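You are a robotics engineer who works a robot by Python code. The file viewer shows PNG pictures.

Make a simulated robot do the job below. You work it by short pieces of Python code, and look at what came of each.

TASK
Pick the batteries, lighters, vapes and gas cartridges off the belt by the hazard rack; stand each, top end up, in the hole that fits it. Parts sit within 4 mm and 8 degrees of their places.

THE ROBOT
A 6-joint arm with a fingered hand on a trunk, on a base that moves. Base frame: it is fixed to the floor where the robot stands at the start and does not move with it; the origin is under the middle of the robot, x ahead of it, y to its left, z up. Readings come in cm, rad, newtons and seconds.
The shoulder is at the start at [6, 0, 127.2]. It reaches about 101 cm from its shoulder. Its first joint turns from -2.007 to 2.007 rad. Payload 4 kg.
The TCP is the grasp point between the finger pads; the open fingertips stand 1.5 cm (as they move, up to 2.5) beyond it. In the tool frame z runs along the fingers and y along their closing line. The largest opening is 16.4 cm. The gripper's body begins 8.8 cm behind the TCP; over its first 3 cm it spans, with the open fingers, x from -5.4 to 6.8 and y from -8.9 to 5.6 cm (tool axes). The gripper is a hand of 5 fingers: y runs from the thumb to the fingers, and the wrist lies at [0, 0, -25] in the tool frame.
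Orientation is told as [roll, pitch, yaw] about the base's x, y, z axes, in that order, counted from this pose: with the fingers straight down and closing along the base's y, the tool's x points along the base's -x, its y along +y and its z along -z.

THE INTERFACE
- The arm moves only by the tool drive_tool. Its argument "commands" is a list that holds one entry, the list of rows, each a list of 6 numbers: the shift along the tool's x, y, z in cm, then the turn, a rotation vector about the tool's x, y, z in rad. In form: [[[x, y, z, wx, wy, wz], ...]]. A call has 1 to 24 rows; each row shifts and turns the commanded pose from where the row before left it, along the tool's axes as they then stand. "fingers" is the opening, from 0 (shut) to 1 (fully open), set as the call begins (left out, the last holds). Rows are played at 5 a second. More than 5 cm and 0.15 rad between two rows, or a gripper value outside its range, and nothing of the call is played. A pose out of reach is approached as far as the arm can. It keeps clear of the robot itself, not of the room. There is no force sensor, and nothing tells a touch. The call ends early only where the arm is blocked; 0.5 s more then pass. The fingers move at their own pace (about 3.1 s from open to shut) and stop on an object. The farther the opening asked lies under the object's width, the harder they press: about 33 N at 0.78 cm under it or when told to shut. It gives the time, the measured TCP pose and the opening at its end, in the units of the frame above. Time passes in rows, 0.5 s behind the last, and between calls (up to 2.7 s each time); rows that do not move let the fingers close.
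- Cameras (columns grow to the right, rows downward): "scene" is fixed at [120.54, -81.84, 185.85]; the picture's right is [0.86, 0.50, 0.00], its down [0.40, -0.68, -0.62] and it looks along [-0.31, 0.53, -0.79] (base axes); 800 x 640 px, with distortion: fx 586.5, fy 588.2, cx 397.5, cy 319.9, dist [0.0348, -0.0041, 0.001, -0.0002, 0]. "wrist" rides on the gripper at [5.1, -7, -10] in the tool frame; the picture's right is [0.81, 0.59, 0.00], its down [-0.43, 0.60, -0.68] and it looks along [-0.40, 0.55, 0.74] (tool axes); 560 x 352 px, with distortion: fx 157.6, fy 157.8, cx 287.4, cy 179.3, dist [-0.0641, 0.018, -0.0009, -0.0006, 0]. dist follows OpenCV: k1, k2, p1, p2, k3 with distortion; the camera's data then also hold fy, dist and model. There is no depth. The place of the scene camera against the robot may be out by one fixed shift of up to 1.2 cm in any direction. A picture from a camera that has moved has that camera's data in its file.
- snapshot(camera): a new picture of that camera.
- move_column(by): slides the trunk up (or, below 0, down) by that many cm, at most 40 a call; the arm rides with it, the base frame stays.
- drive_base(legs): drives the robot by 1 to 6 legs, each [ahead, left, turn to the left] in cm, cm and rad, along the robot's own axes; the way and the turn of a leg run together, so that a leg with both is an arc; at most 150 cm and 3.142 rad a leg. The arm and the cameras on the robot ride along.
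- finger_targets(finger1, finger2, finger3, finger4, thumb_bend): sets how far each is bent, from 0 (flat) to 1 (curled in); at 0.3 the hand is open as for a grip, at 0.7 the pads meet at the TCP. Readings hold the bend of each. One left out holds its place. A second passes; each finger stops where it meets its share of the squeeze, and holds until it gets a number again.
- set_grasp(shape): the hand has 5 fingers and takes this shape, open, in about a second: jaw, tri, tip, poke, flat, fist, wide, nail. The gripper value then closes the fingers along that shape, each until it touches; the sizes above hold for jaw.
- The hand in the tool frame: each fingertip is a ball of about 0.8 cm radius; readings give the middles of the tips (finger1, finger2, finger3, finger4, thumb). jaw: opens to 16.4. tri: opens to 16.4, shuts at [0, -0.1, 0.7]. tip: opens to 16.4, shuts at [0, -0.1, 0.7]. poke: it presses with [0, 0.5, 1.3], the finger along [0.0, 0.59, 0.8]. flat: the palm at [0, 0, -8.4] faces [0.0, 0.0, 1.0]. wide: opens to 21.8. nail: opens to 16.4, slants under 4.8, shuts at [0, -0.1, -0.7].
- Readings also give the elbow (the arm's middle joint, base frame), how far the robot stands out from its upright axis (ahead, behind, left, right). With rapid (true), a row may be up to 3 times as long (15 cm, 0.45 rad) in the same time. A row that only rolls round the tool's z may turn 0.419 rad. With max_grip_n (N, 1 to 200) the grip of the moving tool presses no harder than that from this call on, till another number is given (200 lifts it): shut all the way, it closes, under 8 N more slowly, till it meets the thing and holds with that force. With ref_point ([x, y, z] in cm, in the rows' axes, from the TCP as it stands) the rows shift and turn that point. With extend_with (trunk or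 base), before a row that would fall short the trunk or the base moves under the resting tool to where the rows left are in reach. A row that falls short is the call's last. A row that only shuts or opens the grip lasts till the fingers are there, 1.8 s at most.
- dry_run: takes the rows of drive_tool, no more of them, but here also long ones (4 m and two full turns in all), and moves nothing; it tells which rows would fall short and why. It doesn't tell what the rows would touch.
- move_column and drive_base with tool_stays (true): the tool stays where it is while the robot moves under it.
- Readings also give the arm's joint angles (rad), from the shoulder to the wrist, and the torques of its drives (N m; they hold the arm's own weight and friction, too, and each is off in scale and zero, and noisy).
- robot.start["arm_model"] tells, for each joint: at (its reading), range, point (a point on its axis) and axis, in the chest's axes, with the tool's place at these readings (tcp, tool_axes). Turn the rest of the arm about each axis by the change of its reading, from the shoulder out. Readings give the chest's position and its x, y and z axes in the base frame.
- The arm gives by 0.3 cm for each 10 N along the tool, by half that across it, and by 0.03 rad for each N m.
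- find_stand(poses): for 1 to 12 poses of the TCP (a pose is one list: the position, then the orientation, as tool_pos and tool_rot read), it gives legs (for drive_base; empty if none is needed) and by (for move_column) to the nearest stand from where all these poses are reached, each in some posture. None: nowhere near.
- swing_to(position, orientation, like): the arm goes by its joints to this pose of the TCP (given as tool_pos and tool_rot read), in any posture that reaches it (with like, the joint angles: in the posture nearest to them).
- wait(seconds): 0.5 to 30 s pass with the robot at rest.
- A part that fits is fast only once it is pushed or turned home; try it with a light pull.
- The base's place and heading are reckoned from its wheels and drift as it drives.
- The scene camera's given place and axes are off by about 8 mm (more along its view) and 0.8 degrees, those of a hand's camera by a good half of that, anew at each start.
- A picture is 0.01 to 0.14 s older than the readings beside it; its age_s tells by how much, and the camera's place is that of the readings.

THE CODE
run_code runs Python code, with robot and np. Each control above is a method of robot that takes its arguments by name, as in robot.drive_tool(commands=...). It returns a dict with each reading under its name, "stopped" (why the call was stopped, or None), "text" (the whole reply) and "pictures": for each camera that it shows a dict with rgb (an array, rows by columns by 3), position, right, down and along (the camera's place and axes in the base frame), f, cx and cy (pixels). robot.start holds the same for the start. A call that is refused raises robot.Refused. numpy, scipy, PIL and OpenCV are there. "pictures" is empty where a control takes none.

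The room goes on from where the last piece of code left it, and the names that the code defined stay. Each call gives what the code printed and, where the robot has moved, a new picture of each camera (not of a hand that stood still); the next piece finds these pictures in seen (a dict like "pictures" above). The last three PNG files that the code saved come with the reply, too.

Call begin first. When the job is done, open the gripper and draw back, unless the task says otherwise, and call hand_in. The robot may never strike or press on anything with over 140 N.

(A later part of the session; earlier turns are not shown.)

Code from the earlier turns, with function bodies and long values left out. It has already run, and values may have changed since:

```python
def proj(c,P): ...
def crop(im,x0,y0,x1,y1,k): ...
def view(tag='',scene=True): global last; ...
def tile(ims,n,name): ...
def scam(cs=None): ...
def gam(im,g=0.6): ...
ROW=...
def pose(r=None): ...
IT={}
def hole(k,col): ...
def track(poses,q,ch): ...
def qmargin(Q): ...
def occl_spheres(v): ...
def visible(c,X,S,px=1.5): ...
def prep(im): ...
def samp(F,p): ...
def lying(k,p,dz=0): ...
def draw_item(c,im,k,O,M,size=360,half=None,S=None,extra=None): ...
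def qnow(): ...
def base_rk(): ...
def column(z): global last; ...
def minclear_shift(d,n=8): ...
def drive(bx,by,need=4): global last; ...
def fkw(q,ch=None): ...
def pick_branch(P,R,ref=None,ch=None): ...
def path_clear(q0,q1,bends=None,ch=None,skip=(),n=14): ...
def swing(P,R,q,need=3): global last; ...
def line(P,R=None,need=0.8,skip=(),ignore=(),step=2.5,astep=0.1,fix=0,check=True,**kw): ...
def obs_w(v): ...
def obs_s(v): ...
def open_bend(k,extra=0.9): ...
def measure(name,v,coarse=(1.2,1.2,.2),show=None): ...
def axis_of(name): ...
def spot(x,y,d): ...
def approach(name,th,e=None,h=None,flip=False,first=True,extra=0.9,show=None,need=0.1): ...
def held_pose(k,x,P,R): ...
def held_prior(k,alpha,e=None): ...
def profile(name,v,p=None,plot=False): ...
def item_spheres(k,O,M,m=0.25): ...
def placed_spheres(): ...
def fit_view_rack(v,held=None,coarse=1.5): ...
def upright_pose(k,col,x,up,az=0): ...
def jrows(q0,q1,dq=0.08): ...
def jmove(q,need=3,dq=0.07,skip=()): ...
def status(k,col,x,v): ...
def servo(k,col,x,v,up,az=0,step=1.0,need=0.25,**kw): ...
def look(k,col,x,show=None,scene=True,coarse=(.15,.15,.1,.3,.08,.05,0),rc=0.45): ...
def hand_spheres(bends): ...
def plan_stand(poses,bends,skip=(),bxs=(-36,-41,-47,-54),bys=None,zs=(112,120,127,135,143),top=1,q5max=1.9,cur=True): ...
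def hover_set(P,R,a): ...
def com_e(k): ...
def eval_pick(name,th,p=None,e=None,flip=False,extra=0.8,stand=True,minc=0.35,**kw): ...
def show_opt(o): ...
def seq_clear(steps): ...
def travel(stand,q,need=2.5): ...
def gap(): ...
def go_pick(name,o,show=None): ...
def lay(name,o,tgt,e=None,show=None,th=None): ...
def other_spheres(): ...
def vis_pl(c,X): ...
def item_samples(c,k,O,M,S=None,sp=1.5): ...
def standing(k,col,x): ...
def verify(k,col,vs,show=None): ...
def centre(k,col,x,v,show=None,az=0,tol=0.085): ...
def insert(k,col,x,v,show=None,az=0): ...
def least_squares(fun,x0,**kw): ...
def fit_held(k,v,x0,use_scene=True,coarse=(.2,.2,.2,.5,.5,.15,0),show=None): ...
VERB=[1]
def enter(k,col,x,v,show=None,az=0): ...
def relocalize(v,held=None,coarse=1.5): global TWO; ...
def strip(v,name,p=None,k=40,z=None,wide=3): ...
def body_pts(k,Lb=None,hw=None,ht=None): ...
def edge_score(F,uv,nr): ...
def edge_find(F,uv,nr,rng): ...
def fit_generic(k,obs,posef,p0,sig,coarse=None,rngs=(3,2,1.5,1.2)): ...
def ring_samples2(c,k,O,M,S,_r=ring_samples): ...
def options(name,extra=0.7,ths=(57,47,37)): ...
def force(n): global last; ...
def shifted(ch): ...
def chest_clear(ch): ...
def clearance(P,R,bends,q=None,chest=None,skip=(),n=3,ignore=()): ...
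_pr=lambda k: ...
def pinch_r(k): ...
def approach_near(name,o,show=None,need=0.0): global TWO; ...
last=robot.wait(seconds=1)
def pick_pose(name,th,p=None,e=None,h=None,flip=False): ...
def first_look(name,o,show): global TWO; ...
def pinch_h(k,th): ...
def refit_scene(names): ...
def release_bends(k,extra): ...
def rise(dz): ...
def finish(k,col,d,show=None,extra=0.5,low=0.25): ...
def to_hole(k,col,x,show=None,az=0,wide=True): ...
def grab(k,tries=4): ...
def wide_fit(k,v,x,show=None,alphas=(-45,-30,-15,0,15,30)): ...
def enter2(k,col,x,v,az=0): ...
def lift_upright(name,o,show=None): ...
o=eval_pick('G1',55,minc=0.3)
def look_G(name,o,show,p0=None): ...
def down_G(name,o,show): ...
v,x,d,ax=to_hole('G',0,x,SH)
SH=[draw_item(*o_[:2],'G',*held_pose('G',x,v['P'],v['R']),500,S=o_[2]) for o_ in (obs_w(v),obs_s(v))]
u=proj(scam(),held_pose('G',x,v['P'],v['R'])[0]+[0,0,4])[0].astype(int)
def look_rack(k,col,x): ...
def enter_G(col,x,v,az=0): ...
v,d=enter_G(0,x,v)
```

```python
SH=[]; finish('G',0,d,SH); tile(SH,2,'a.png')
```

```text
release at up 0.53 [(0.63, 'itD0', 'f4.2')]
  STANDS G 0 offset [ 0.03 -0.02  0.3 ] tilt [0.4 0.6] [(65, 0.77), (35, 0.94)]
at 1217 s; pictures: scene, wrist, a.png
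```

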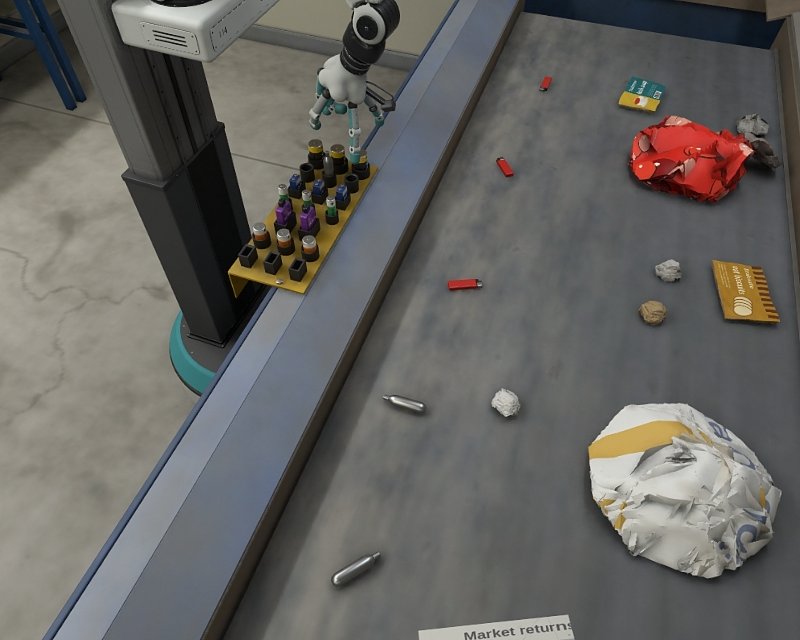

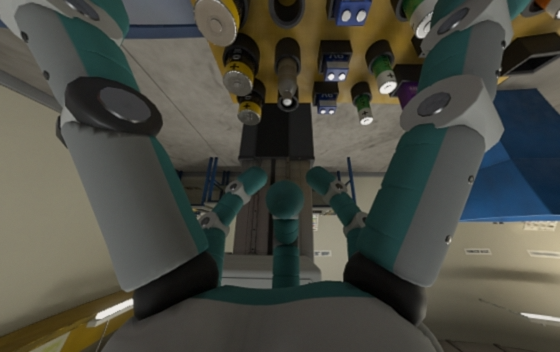

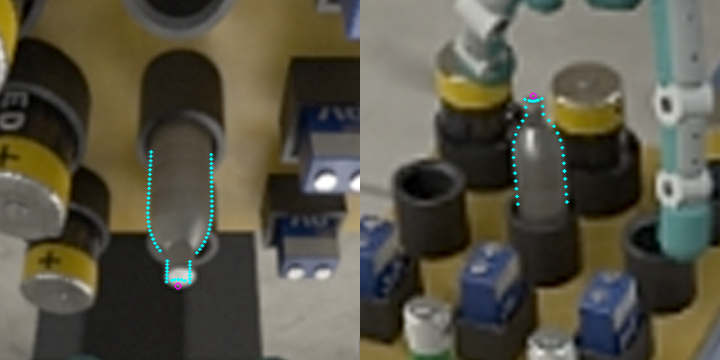

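```python
import inspect
for nm in ('G2','G3'):
    print(nm); options(nm)
```

```text
G2
G2 direct
  th 57 flip False at [  34.  -14. -180.] adj -2.63 (-1.93, 'rail', 'wrist') 
  th 47 flip False at [  34.  -14. -180.] adj -0.86 (-0.16, 'rail', 'palm') 
  th 37 flip False at [  34.  -14. -180.] adj 0.78 (2.14, 'rail', 'palm') ((-36.1, 33.9, 112.0), 'm', 0.49, 'q', [0.8, 1.1, 0.0, 1.2, 0.8, 0.6, 1.1])
G2 middle
  th 0 flip False at [  34.  -14. -180.] adj 1.15 (4.23, 'junk0', 'tip5') ((-30.0, 24.1, 127.0), 'm', 0.43, 'q', [0.6, 1.4, 0.0, 0.9, -0.0, 0.9, 1.9])
  th 15 flip False at [  34.  -14. -180.] adj 1.03 (5.63, 'junk0', 'tip5') ((-36.0, 24.1, 112.0), 'm', 0.44, 'q', [0.6, 1.1, 0.0, 1.0, 0.2, 0.8, 1.8])
  th 30 flip False at [  34.  -14. -180.] adj 0.87 (4.81, 'rail', 'palm') ((-36.1, 33.9, 112.0), 'm', 0.57, 'q', [0.7, 1.1, 0.0, 1.0, 0.5, 0.7, 1.4])
  th 45 flip False at [  34.  -14. -180.] adj 0.67 (1.5, 'rail', 'palm') ((-36.1, 33.9, 112.0), 'm', 0.47, 'q', [0.8, 1.1, 0.0, 1.2, 1.1, 0.6, 0.8])
  th 0 flip True at [  34.  -14. -180.] adj 1.15 (3.12, 'rail', 'tip1') ((-30.0, 24.1, 135.0), 'm', 0.44, 'q', [0.6, 1.5, 0.0, 0.7, -0.0, 0.9, -1.2])
  th 15 flip True at [  34.  -14. -180.] adj 1.03 (3.93, 'rail', 'tip1') ((-30.0, -13.8, 143.0), 'm', 0.38, 'q', [-0.0, 1.6, 0.0, 0.8, -0.0, 1.0, -0.6])
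G3
G3 direct
  th 57 flip False at [ 36. -46.  50.] adj 0.49 (9.16, 'rail', 'tip1') 
  th 47 flip False at [ 36. -46.  50.] adj 0.64 (7.89, 'rail', 'tip1') 
  th 37 flip False at [ 36. -46.  50.] adj 0.78 (6.63, 'rail', 'tip1') 
G3 middle
  th 0 flip False at [ 36. -46.  50.] adj 1.15 (3.06, 'rail', 'tip1') ((-33.0, -21.9, 127.0), 'm', 0.44, 'q', [0.4, 1.3, 0.0, 1.1, -0.0, 0.8, -1.9])
  th 15 flip False at [ 36. -46.  50.] adj 1.03 (3.58, 'rail', 'tip1') ((-30.0, -29.9, 143.0), 'm', 0.46, 'q', [0.2, 1.6, 0.0, 0.8, -0.3, 0.9, -1.5])
  th 30 flip False at [ 36. -46.  50.] adj 0.87 (4.82, 'rail', 'tip1') ((-30.0, -25.1, 135.0), 'm', 0.15, 'q', [0.2, 1.6, 0.0, 0.6, -0.5, 1.2, -1.4])
  th 0 flip True at [ 36. -46.  50.] adj 1.15 (10.01, 'rail', 'f4.1') ((-33.0, -21.0, 127.0), 'm', 0.46, 'q', [0.4, 1.3, 0.0, 1.0, -0.0, 0.9, 1.3])
  th 15 flip True at [ 36. -46.  50.] adj 1.03 (9.28, 'rail', 'f4.1') ((-33.0, -13.1, 127.0), 'm', 0.4, 'q', [0.6, 1.4, 0.0, 0.8, 0.3, 0.9, 0.9])
  th 30 flip True at [ 36. -46.  50.] adj 0.87 (7.89, 'rail', 'palm') ((-36.0, -17.8, 127.0), 'm', 0.41, 'q', [0.6, 1.4, 0.0, 0.9, 0.7, 0.9, 0.6])
  th 45 flip True at [ 36. -46.  50.] adj 0.67 (5.56, 'rail', 'palm') ((-36.0, -22.0, 135.0), 'm', 0.4, 'q', [0.6, 1.6, 0.0, 0.7, 1.0, 1.0, 0.4])
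  th 55 flip True at [ 36. -46.  50.] adj 0.52 (4.02, 'rail', 'wrist') ((-47.0, -37.2, 127.0), 'm', 0.42, 'q', [0.4, 1.6, 0.0, 0.7, 1.3, 1.0, 0.4])
at 1217 s; pictures: none, as the robot has not moved
```

```python
tgt=spot(42,8,175)
show_opt(eval_pick('G2',55,p=tgt,extra=0.7))
o=eval_pick('G2',30,e=com_e('G'),extra=0.7); show_opt(o)
show_opt(eval_pick('G2',30,p=tgt,e=com_e('G'),extra=0.7))
SH=[]
travel(o['st']['stand'],o['st']['Q'][-1]); look_G('G2',o,SH); tile(SH,2,'a.png')
```

```text
th 55 flip False at [ 42.   8. 175.] adj 0.52 (3.2, 'rail', 'wrist') ((-36.0, 21.9, 135.0), 'm', 0.41, 'q', [0.2, 1.4, 0.0, 1.4, -0.2, -0.6, 2.6])
  th 30 flip False at [  34.  -14. -180.] adj 0.87 (4.81, 'rail', 'palm') ((-36.1, 33.9, 112.0), 'm', 0.57, 'q', [0.7, 1.1, 0.0, 1.0, 0.5, 0.7, 1.4])
  th 30 flip False at [ 42.   8. 175.] adj 0.87 (6.19, 'junk0', 'tip1') ((-41.0, 34.0, 112.0), 'm', 0.42, 'q', [0.3, 1.1, 0.0, 1.0, 0.3, 0.5, 2.0])
  travel zqz (7.81, 'itD1', 'tip5') t 1226.0 base [-36.1  33.7 112.2]
  G fit [0.01 0.2  0.04] [(109, 0.51), (121, 0.62)]
at 1229 s; pictures: scene, wrist, a.png
```

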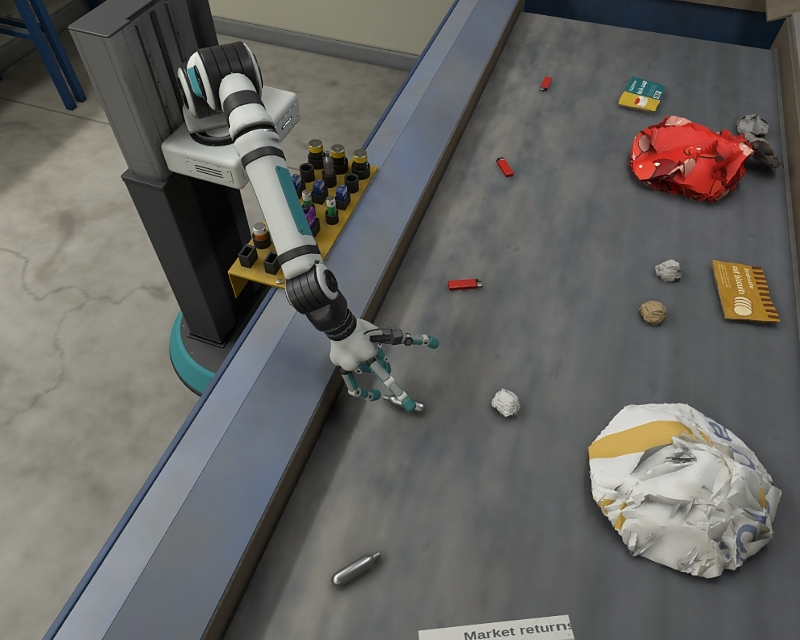

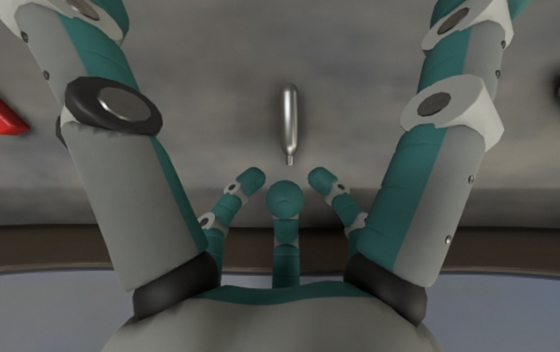

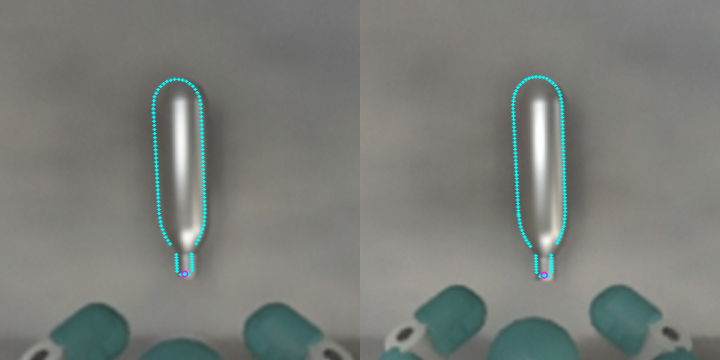

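```python
SH=[]; down_G('G2',o,SH); tile(SH,1,'a.png')
```

```text
(array([ 0.12, -0.05, -0.05]), array([ 0.001, -0.002,  0.003]))
at 1234 s; pictures: scene, wrist, a.png
```

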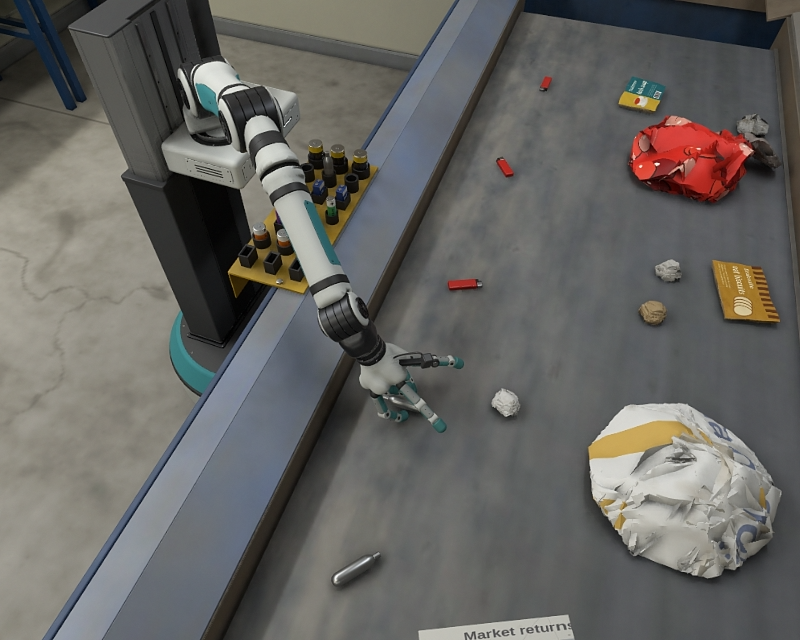

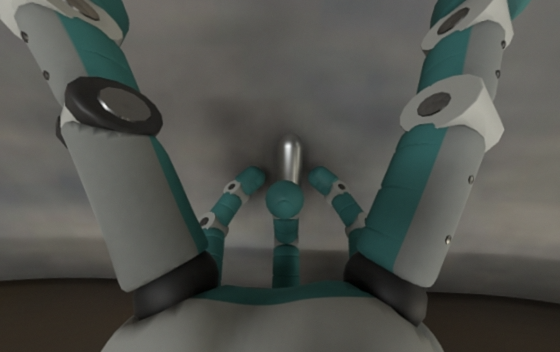

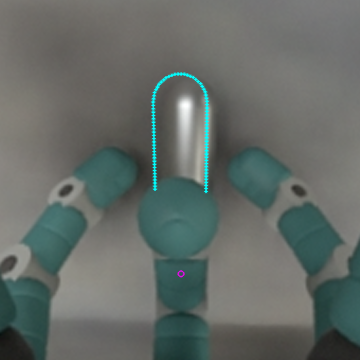

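```python
grab('G')
```

```text
pinch gap 3.53 (item 2.20) [-0.43  1.83  0.97 -0.37 -1.7   0.91] tip heights [1.3  1.38]
at 1237 s; pictures: scene, wrist
```

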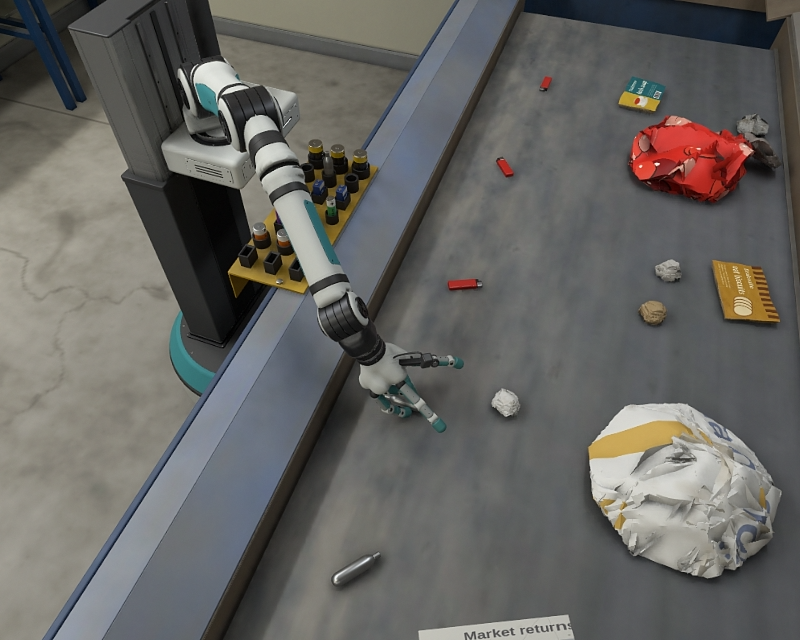

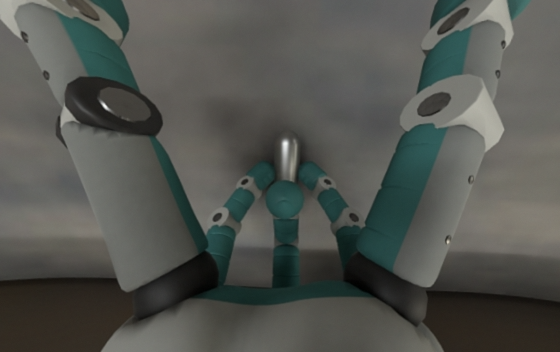

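```python
SH=[]; lay('G2',o,tgt,show=SH); tile(SH,2,'a.png'); print(IT['G2']-tgt)
```

```text
th 30 flip False at [ 42.   8. 175.] adj 0.87 (6.19, 'junk0', 'tip1') ((-41.0, 34.0, 112.0), 'm', 0.42, 'q', [0.3, 1.1, 0.0, 1.0, 0.3, 0.5, 2.0])
  travel zbqz (7.28, 'rail', 'load') t 1243.3 base [-41.   34.1 112.2]
  meas G2 d [ 0.01  0.3  -0.11] sd [0.06 0.04 0.01] [(93, 0.62)]
[ 0.007  0.301 -0.107]
at 1251 s; pictures: scene, wrist, a.png
```

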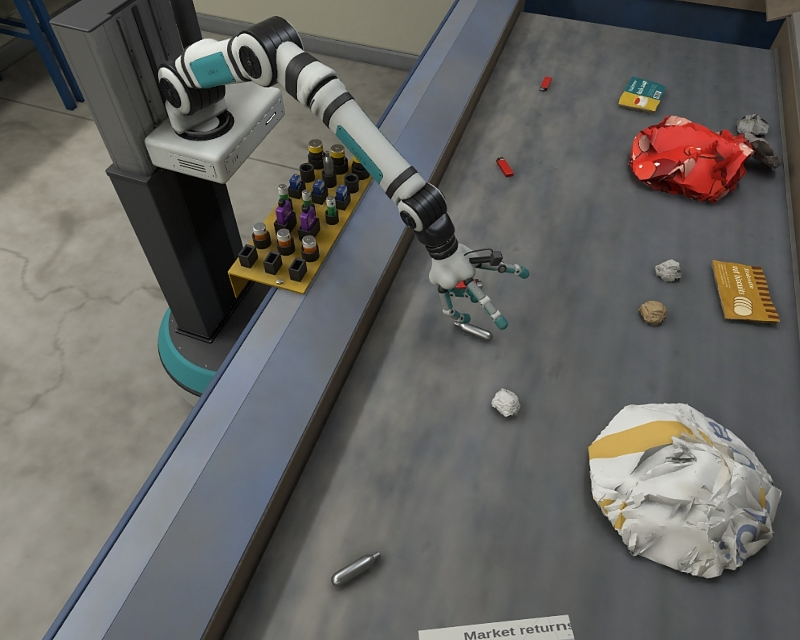

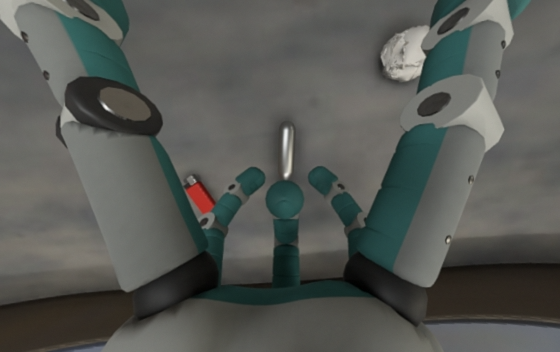

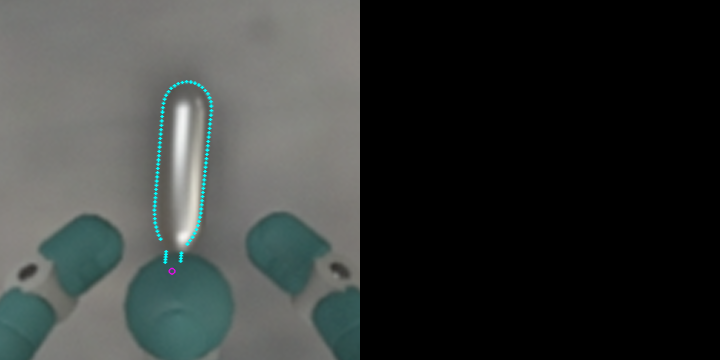

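```python
IT['G2']=tgt.copy(); o=eval_pick('G2',55,extra=0.7); show_opt(o)
SH=[]; travel(o['st']['stand'],o['st']['Q'][-1]); look_G('G2',o,SH); tile(SH,2,'a.png')
```

```text
th 55 flip False at [ 42.   8. 175.] adj 0.52 (3.2, 'rail', 'wrist') ((-36.0, 21.9, 135.0), 'm', 0.41, 'q', [0.2, 1.4, 0.0, 1.4, -0.2, -0.6, 2.6])
  travel zbqz (6.09, 'G2', 'tip4') t 1259.7 base [-36.2  22.3 134.8]
  G fit [-0.08  0.19 -0.04] [(91, 0.81), (100, 0.68)]
at 1263 s; pictures: scene, wrist, a.png
```

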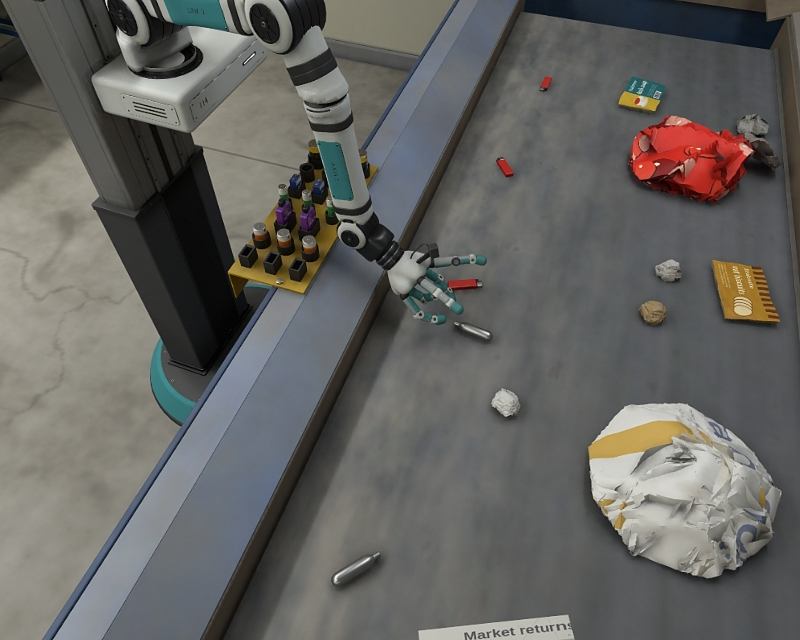

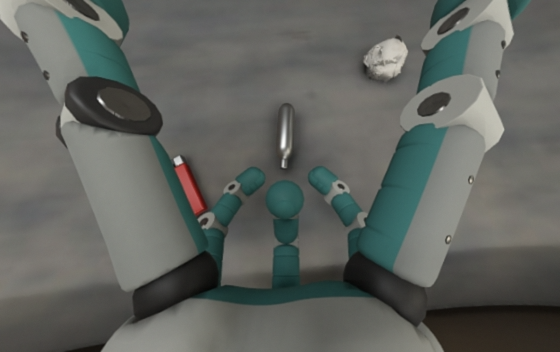

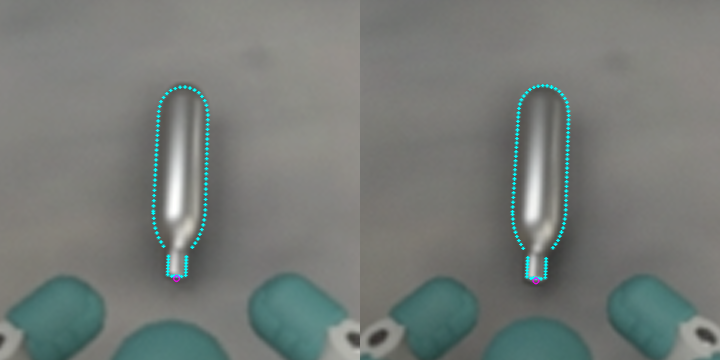

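```python
SH=[]; down_G('G2',o,SH); grab('G'); tile(SH,1,'a.png')
```

```text
(array([ 0.05, -0.02, -0.01]), array([0.001, 0.006, 0.   ]))
  short [ 2.26 -1.83] [1.06 1.2 ]
  pinch gap 3.40 (item 2.20) [-0.42  1.64  0.81 -0.53 -1.77  0.96] tip heights [1.33 1.16]
at 1272 s; pictures: scene, wrist, a.png
```

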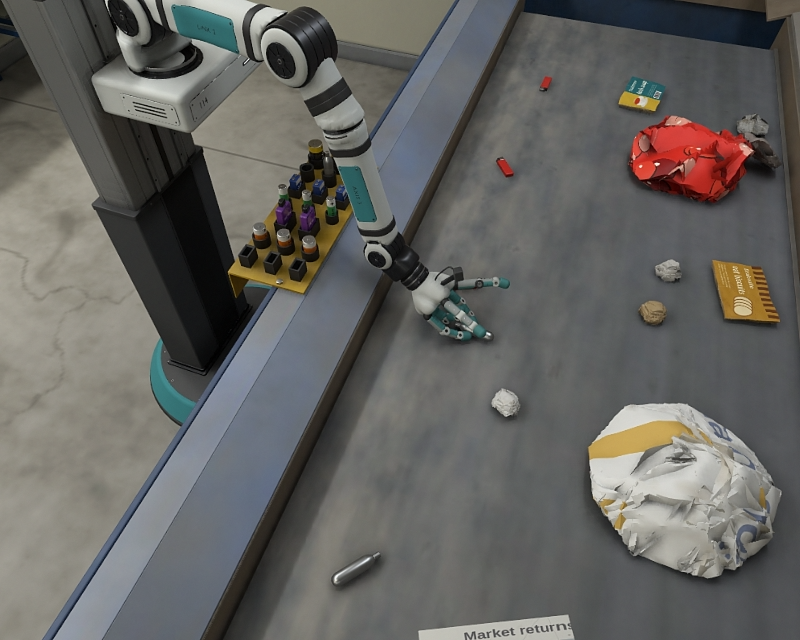

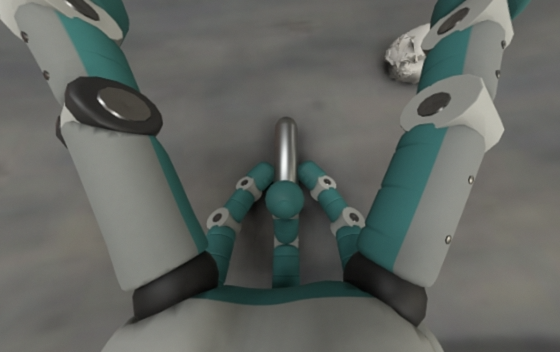

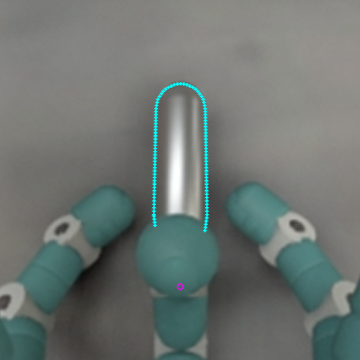

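```python
SH=[]; x=lift_upright('G2',o,SH); tile(SH,1,'a.png')
for col,az in ((1,0),(-1,0),(-1,180)):
    print(col,az,clearance(*upright_pose('G',col,x,0.4,az),last['bend'],n=3))
```

```text
travel zqz (8.9, 'belt', 'load') t 1279.5 base [-36.   22.2 134.7]
  held [-0.66 -0.01  0.59  5.61] [31.6 -1.5  0. ] [(70, 0.73)]
1 0 [(0.47, 'itD1', 'f4.2'), (1.75, 'itN1', 'f2.2'), (1.86, 'slG1', 'tip4')]
-1 0 [(-0.92, 'itD1', 'f5.1'), (-0.82, 'slD1', 'f5.2'), (-0.8, 'itG0', 'f3.2')]
-1 180 [(0.61, 'itD-1', 'f2.2'), (1.64, 'itN-1', 'f4.2'), (1.86, 'slG-1', 'tip4')]
at 1280 s; pictures: scene, wrist, a.png
```

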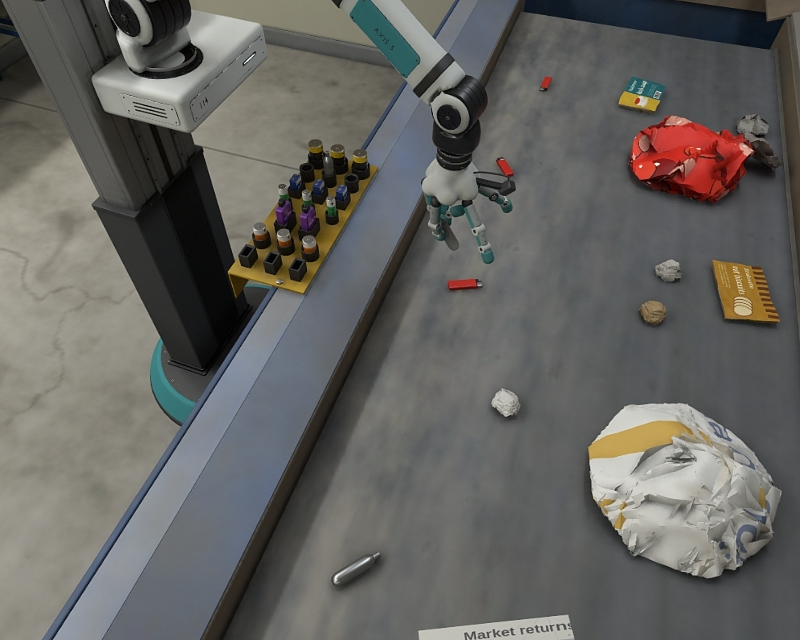

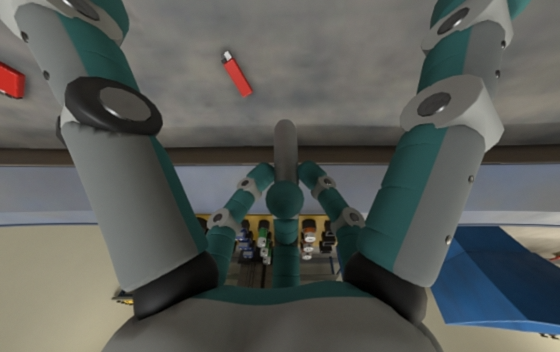

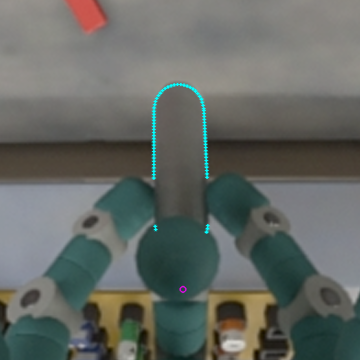

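```python
b2,b4=release_bends('G',0.5); Bo=[0,b2,1,b4,0]
for col,azs in ((1,(-40,-30,-20,-10,0,10,20,30,40)),(-1,(140,150,160,170,180,-170,-160,-150,-140))):
    for az in azs: print(col,az,clearance(*upright_pose('G',col,x,0.3,az),Bo,n=3))
```

```text
1 -40 [(0.55, 'slA1', 'tip1'), (1.09, 'itA1', 'tip1'), (1.37, 'plate', 'tip1')]
1 -30 [(0.94, 'itD1', 'f4.2'), (1.84, 'itN1', 'f2.2'), (1.92, 'slG1', 'tip4')]
1 -20 [(0.51, 'itD1', 'f4.2'), (1.61, 'itN1', 'f2.2'), (1.92, 'slG1', 'tip4')]
1 -10 [(0.24, 'itD1', 'f4.2'), (1.51, 'itN1', 'f2.2'), (1.92, 'slG1', 'tip4')]
1 0 [(0.15, 'itD1', 'f4.2'), (1.47, 'itN1', 'f2.2'), (1.92, 'slG1', 'tip4')]
1 10 [(0.22, 'itD1', 'f4.2'), (1.49, 'itN1', 'f2.2'), (1.92, 'slG1', 'tip4')]
1 20 [(0.46, 'itD1', 'f4.2'), (1.57, 'itN1', 'f2.2'), (1.92, 'slG1', 'tip4')]
1 30 [(0.87, 'itD1', 'f4.2'), (1.76, 'itN1', 'f2.2'), (1.92, 'slG1', 'tip4')]
1 40 [(1.39, 'itD1', 'f4.2'), (1.72, 'rail', 'tip5'), (1.81, 'plate', 'tip5')]
-1 140 [(1.47, 'itD-1', 'f2.2'), (1.92, 'slG-1', 'tip4'), (1.96, 'itN-1', 'f4.2')]
-1 150 [(0.99, 'itD-1', 'f2.2'), (1.64, 'itN-1', 'f4.2'), (1.92, 'slG-1', 'tip4')]
-1 160 [(0.61, 'itD-1', 'f2.2'), (1.44, 'itN-1', 'f4.2'), (1.92, 'slG-1', 'tip4')]
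-1 170 [(0.4, 'itD-1', 'f2.2'), (1.35, 'itN-1', 'f4.2'), (1.92, 'slG-1', 'tip4')]
-1 180 [(0.34, 'itD-1', 'f2.2'), (1.32, 'itN-1', 'f4.2'), (1.92, 'slG-1', 'tip4')]
-1 -170 [(0.42, 'itD-1', 'f2.2'), (1.35, 'itN-1', 'f4.2'), (1.92, 'slG-1', 'tip4')]
-1 -160 [(0.67, 'itD-1', 'f2.2'), (1.45, 'itN-1', 'f4.2'), (1.92, 'slG-1', 'tip4')]
-1 -150 [(1.04, 'itD-1', 'f2.2'), (1.71, 'itN-1', 'f4.2'), (1.92, 'slG-1', 'tip4')]
-1 -140 [(0.69, 'slA-1', 'tip5'), (1.02, 'plate', 'tip5'), (1.23, 'itA-1', 'tip5')]
at 1280 s; pictures: none, as the robot has not moved
```

```python
az=28; SH=[]; v,x,d,ax=to_hole('G',1,x,SH,az=az); tile(SH,2,'a.png')
```

```text
stand (-33.0, 34.1, 143.0) 0.42 [(0.84, 'itD1', 'f4.2'), (1.76, 'slG1', 'tip4')]
  travel zbqz (2.37, 'itG0', 'load') t 1285.9 base [-33.3  34.2 143. ]
  bottom vs hole [-0.08  0.05  9.13] tilt deg [-0.5 -1.2]
at 1287 s; pictures: scene, wrist, a.png
```

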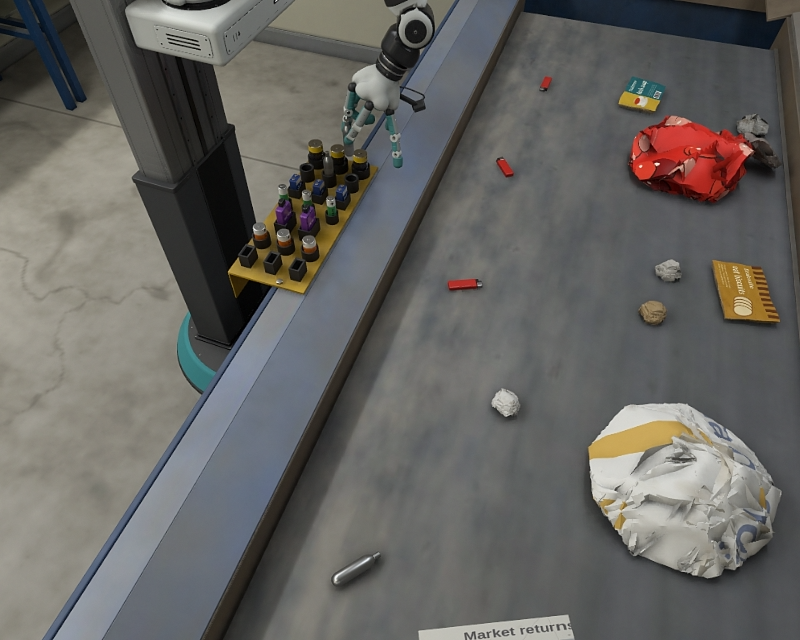

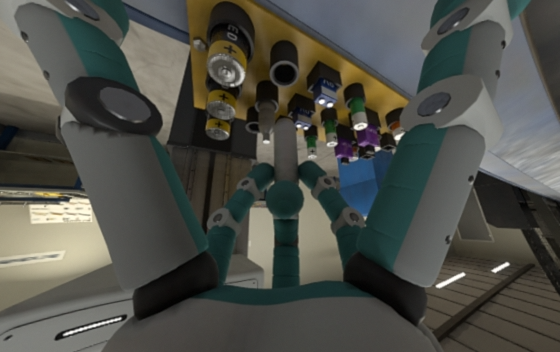

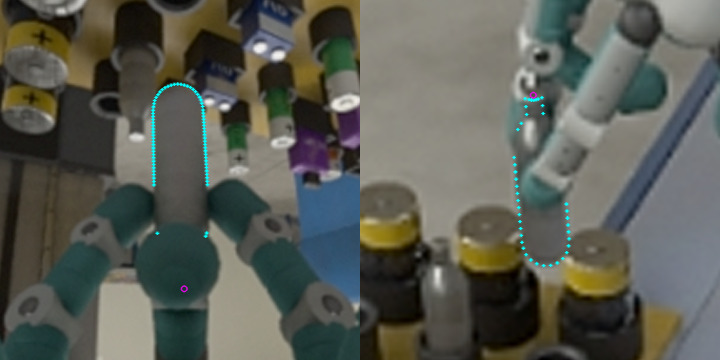

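```python
v,d=enter_G(1,x,v,az)
```

```text
bottom vs hole [ 0.18 -0.14  3.88] tilt deg [-0.1  0.1] 
  bottom vs hole [-0.05 -0.07  3.27] tilt deg [-0.1  0.1] 
  rack dv [-0.08 -0.08 -0.04 -0.02 -0.03  0.08] n 69 med 0.12
  bottom vs hole [-0.12  0.15  1.5 ] tilt deg [-0.1  0.1] 
  tips moved 0.00
at 1290 s; pictures: scene, wrist, b.png
```

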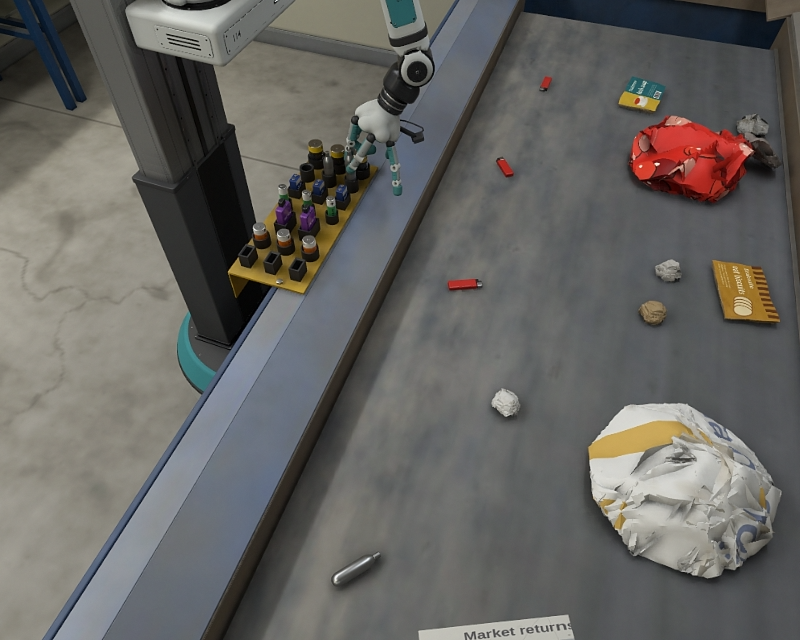

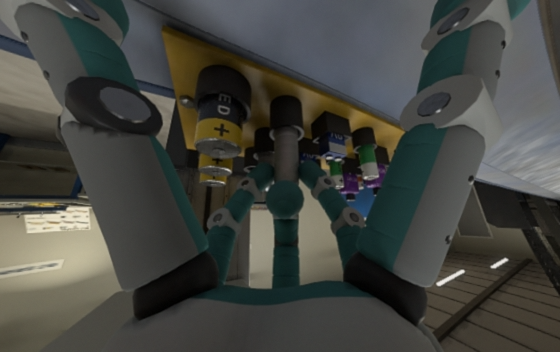

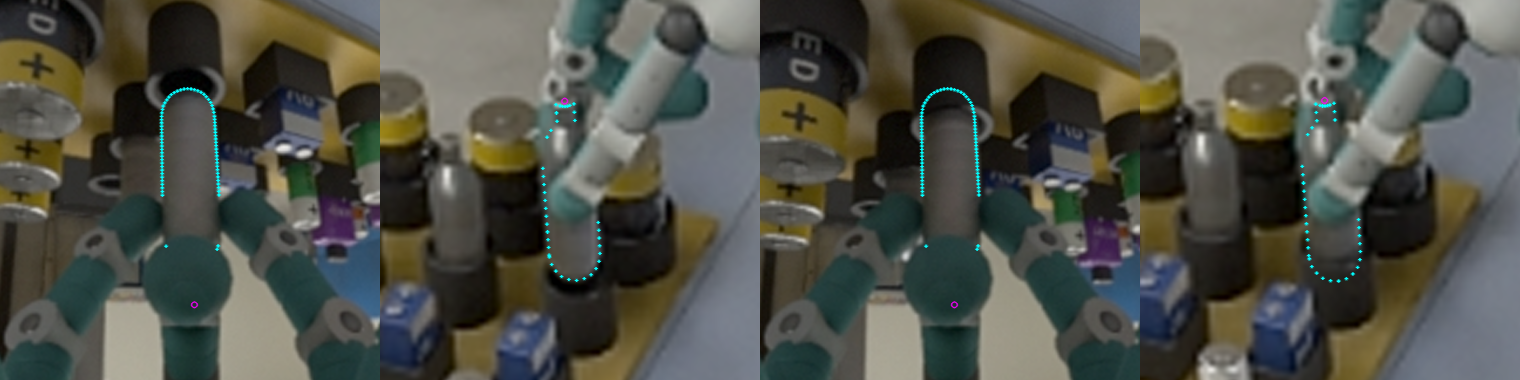

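```python
SH=[]; finish('G',1,d,SH); tile(SH,2,'a.png')
```

```text
release at up 0.30 [(0.74, 'itD1', 'f4.2')]
  STANDS G 1 offset [-0.02  0.06  0.28] tilt [ 1.3 -0.3] [(69, 0.78), (33, 0.88)]
at 1297 s; pictures: scene, wrist, a.png
```

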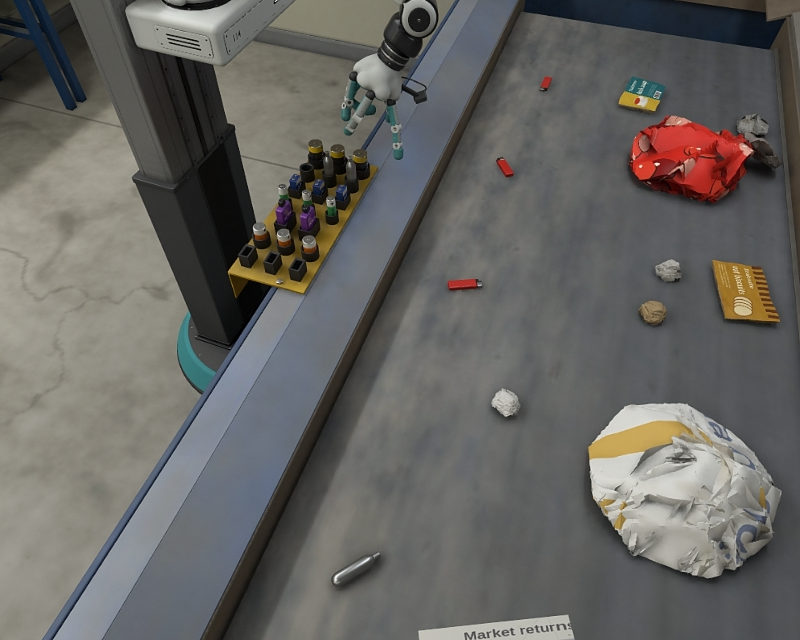

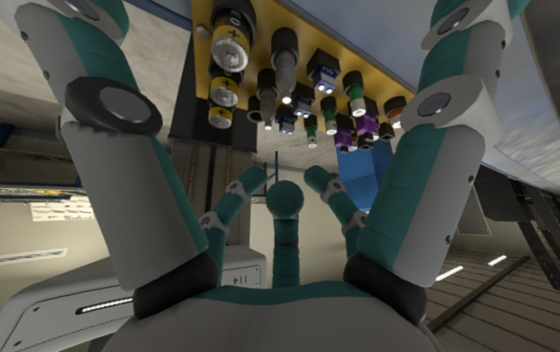

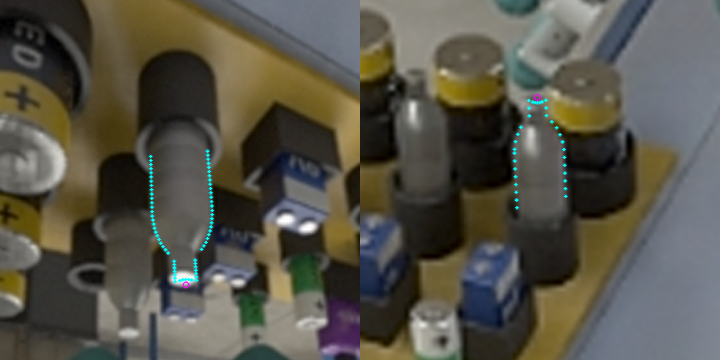

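```python
tgt=spot(42,8,175)
o=eval_pick('G3',15,e=com_e('G'),extra=0.7); show_opt(o)
show_opt(eval_pick('G3',15,p=tgt,e=com_e('G'),extra=0.7))
SH=[]
travel(o['st']['stand'],o['st']['Q'][-1]); look_G('G3',o,SH); tile(SH,2,'a.png')
```

```text
th 15 flip False at [ 36. -46.  50.] adj 1.03 (3.58, 'rail', 'tip1') ((-30.0, -29.9, 143.0), 'm', 0.46, 'q', [0.2, 1.6, 0.0, 0.8, -0.3, 0.9, -1.5])
  th 15 flip False at [ 42.   8. 175.] adj 1.03 (4.71, 'junk0', 'tip1') ((-33.2, 34.3, 112.0), 'm', 0.5, 'q', [0.4, 1.0, 0.0, 1.1, 0.1, 0.8, 2.2])
  travel zbqz (5.47, 'itG1', 'tip5') t 1313.0 base [-30.  -30.3 143. ]
  G fit [0.14 0.23 0.01] [(126, 0.63), (137, 0.55)]
at 1316 s; pictures: scene, wrist, a.png
```

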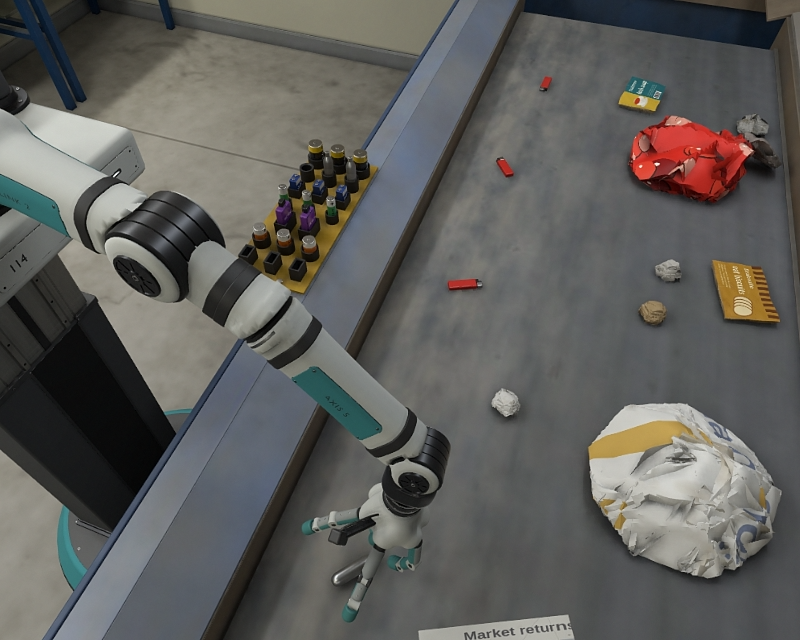

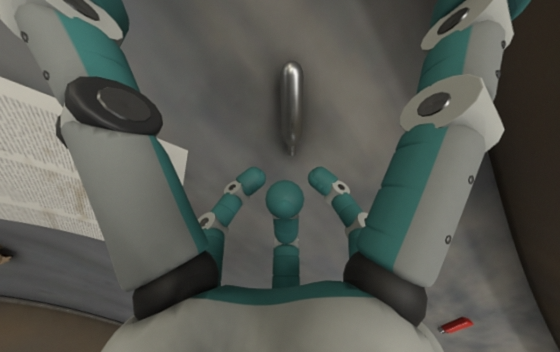

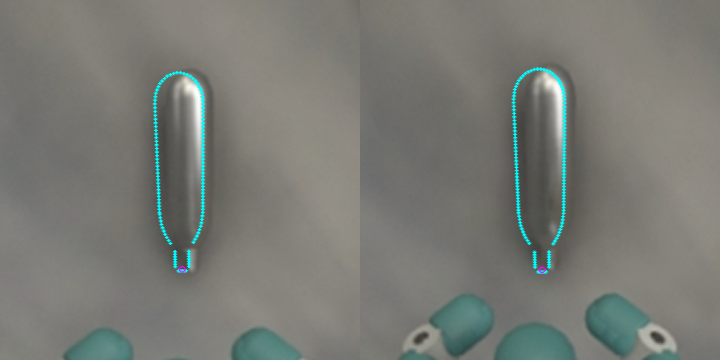

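```python
p=IT['G3'].copy(); p[:2]+=0.38*np.array([-np.sin(p[2]),np.cos(p[2])]); 
v=view('G3'); o_=obs_w(v); SH=[draw_item(*o_[:2],'G',*lying('G',p),500,S=o_[2])]
p2,sd,ql=fit_generic('G',[o_],lambda x:lying('G',x),p,[.3,.3,.05],np.array([.15,.15,.03])); print(p2-p,ql)
SH.append(draw_item(*o_[:2],'G',*lying('G',p2),500,S=o_[2])); tile(SH,2,'a.png')
```

```text
[-0.095  0.072  0.003] [(137, 0.53)]
at 1316 s; pictures: a.png
```

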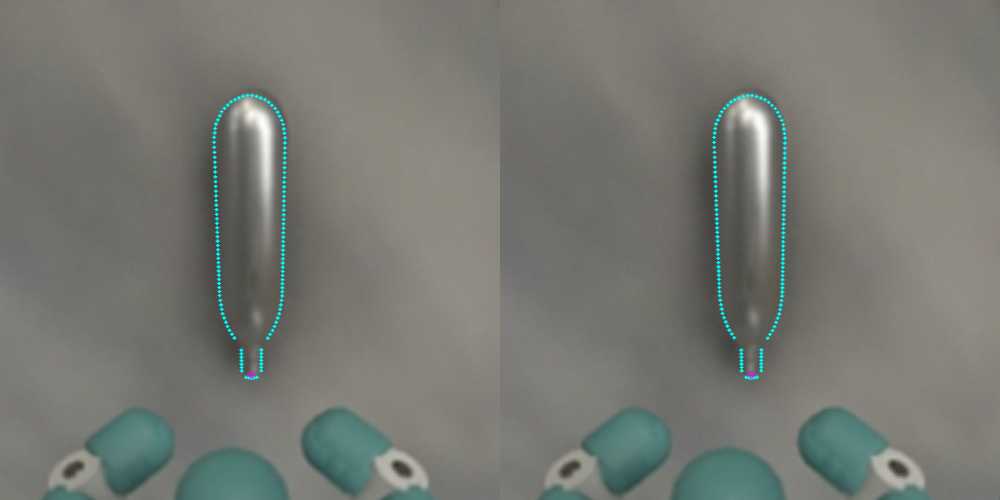

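```python
p[:2]+=0.5*(p2[:2]-p[:2]); p[:2]-=0.1*np.array([np.cos(p[2]),np.sin(p[2])]); IT['G3']=p
SH=[]; down_G('G3',o,SH); tile(SH,1,'a.png'); grab('G')
```

```text
(array([-0.11,  0.09,  0.05]), array([0., 0., 0.]))
  pinch gap 3.33 (item 2.20) [-0.45  1.63  0.88 -0.52 -1.71  0.89] tip heights [1.45 1.42]
at 1323 s; pictures: scene, wrist, a.png
```

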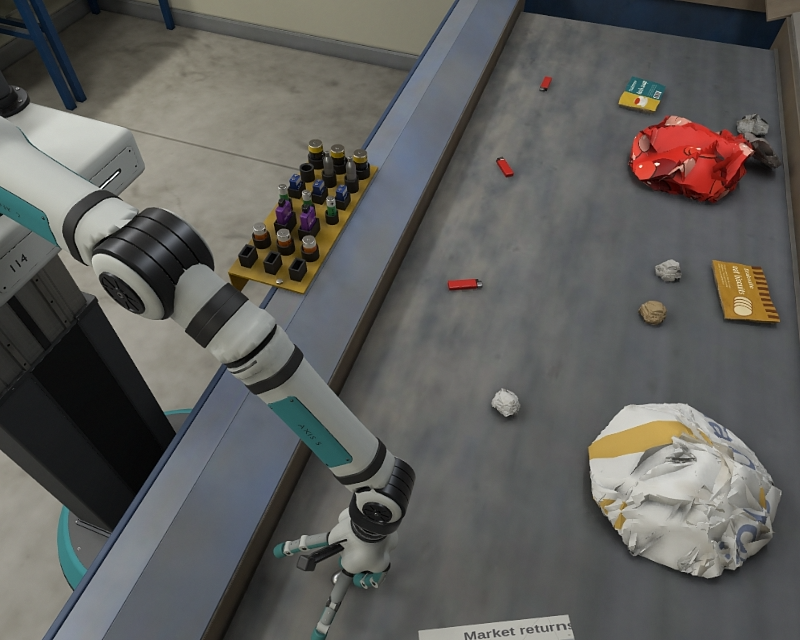

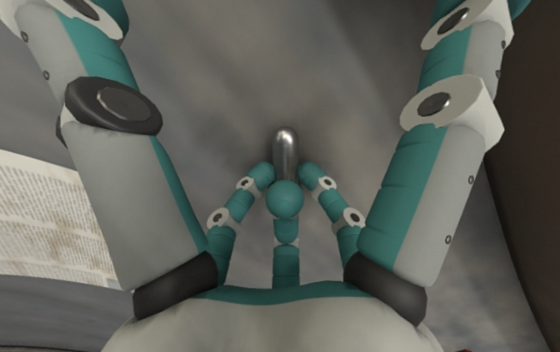

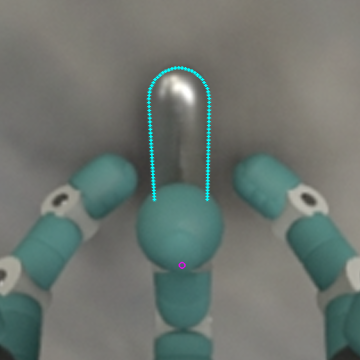

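```python
g0=gap(); P,R=pose(); line(P+[0,0,2],check=False,step=0.7); robot.wait(seconds=0.7); v=view('t'); print(g0,gap())
```

```text
3.333498543943055 3.359222271455579
at 1324 s; pictures: scene, wrist
```

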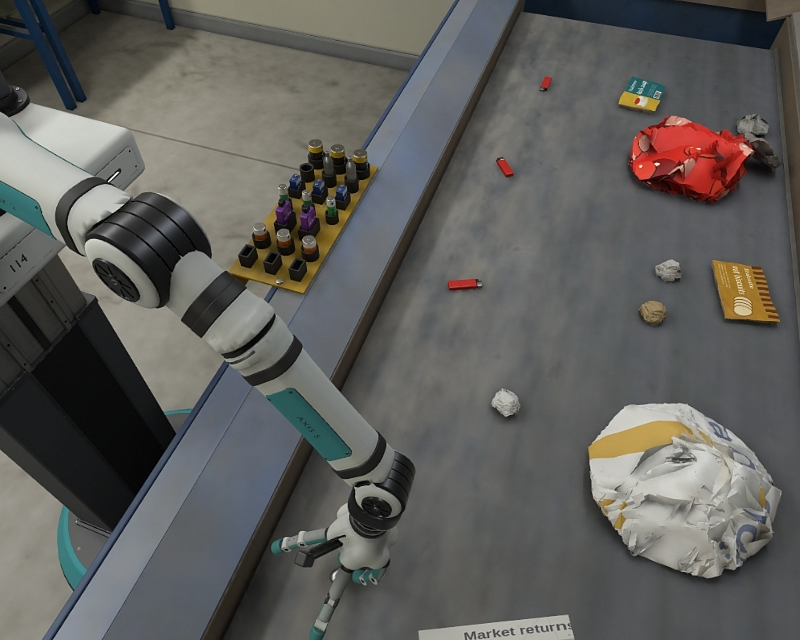

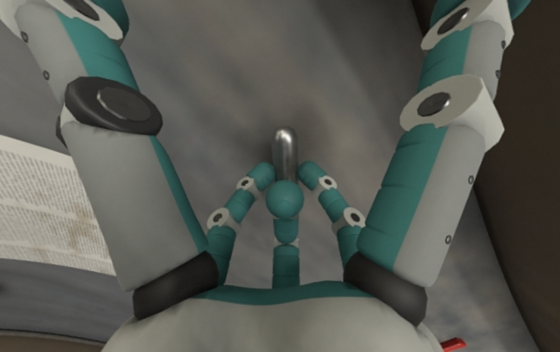

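```python
SH=[]; lay('G3',o,tgt,show=SH); tile(SH,2,'a.png'); print(IT['G3']-tgt)
```

```text
th 15 flip False at [ 42.   8. 175.] adj 1.03 (4.71, 'junk0', 'tip1') ((-36.0, 20.5, 112.0), 'm', 0.54, 'q', [0.2, 1.0, 0.0, 1.2, 0.0, 0.7, 2.4])
  travel zbqz (7.35, 'rail', 'load') t 1346.6 base [-36.   19.7 112.1]
  meas G3 d [0.03 0.42 0.09] sd [0.06 0.03 0.01] [(111, 0.44)]
[0.032 0.422 0.09 ]
at 1354 s; pictures: scene, wrist, a.png
```

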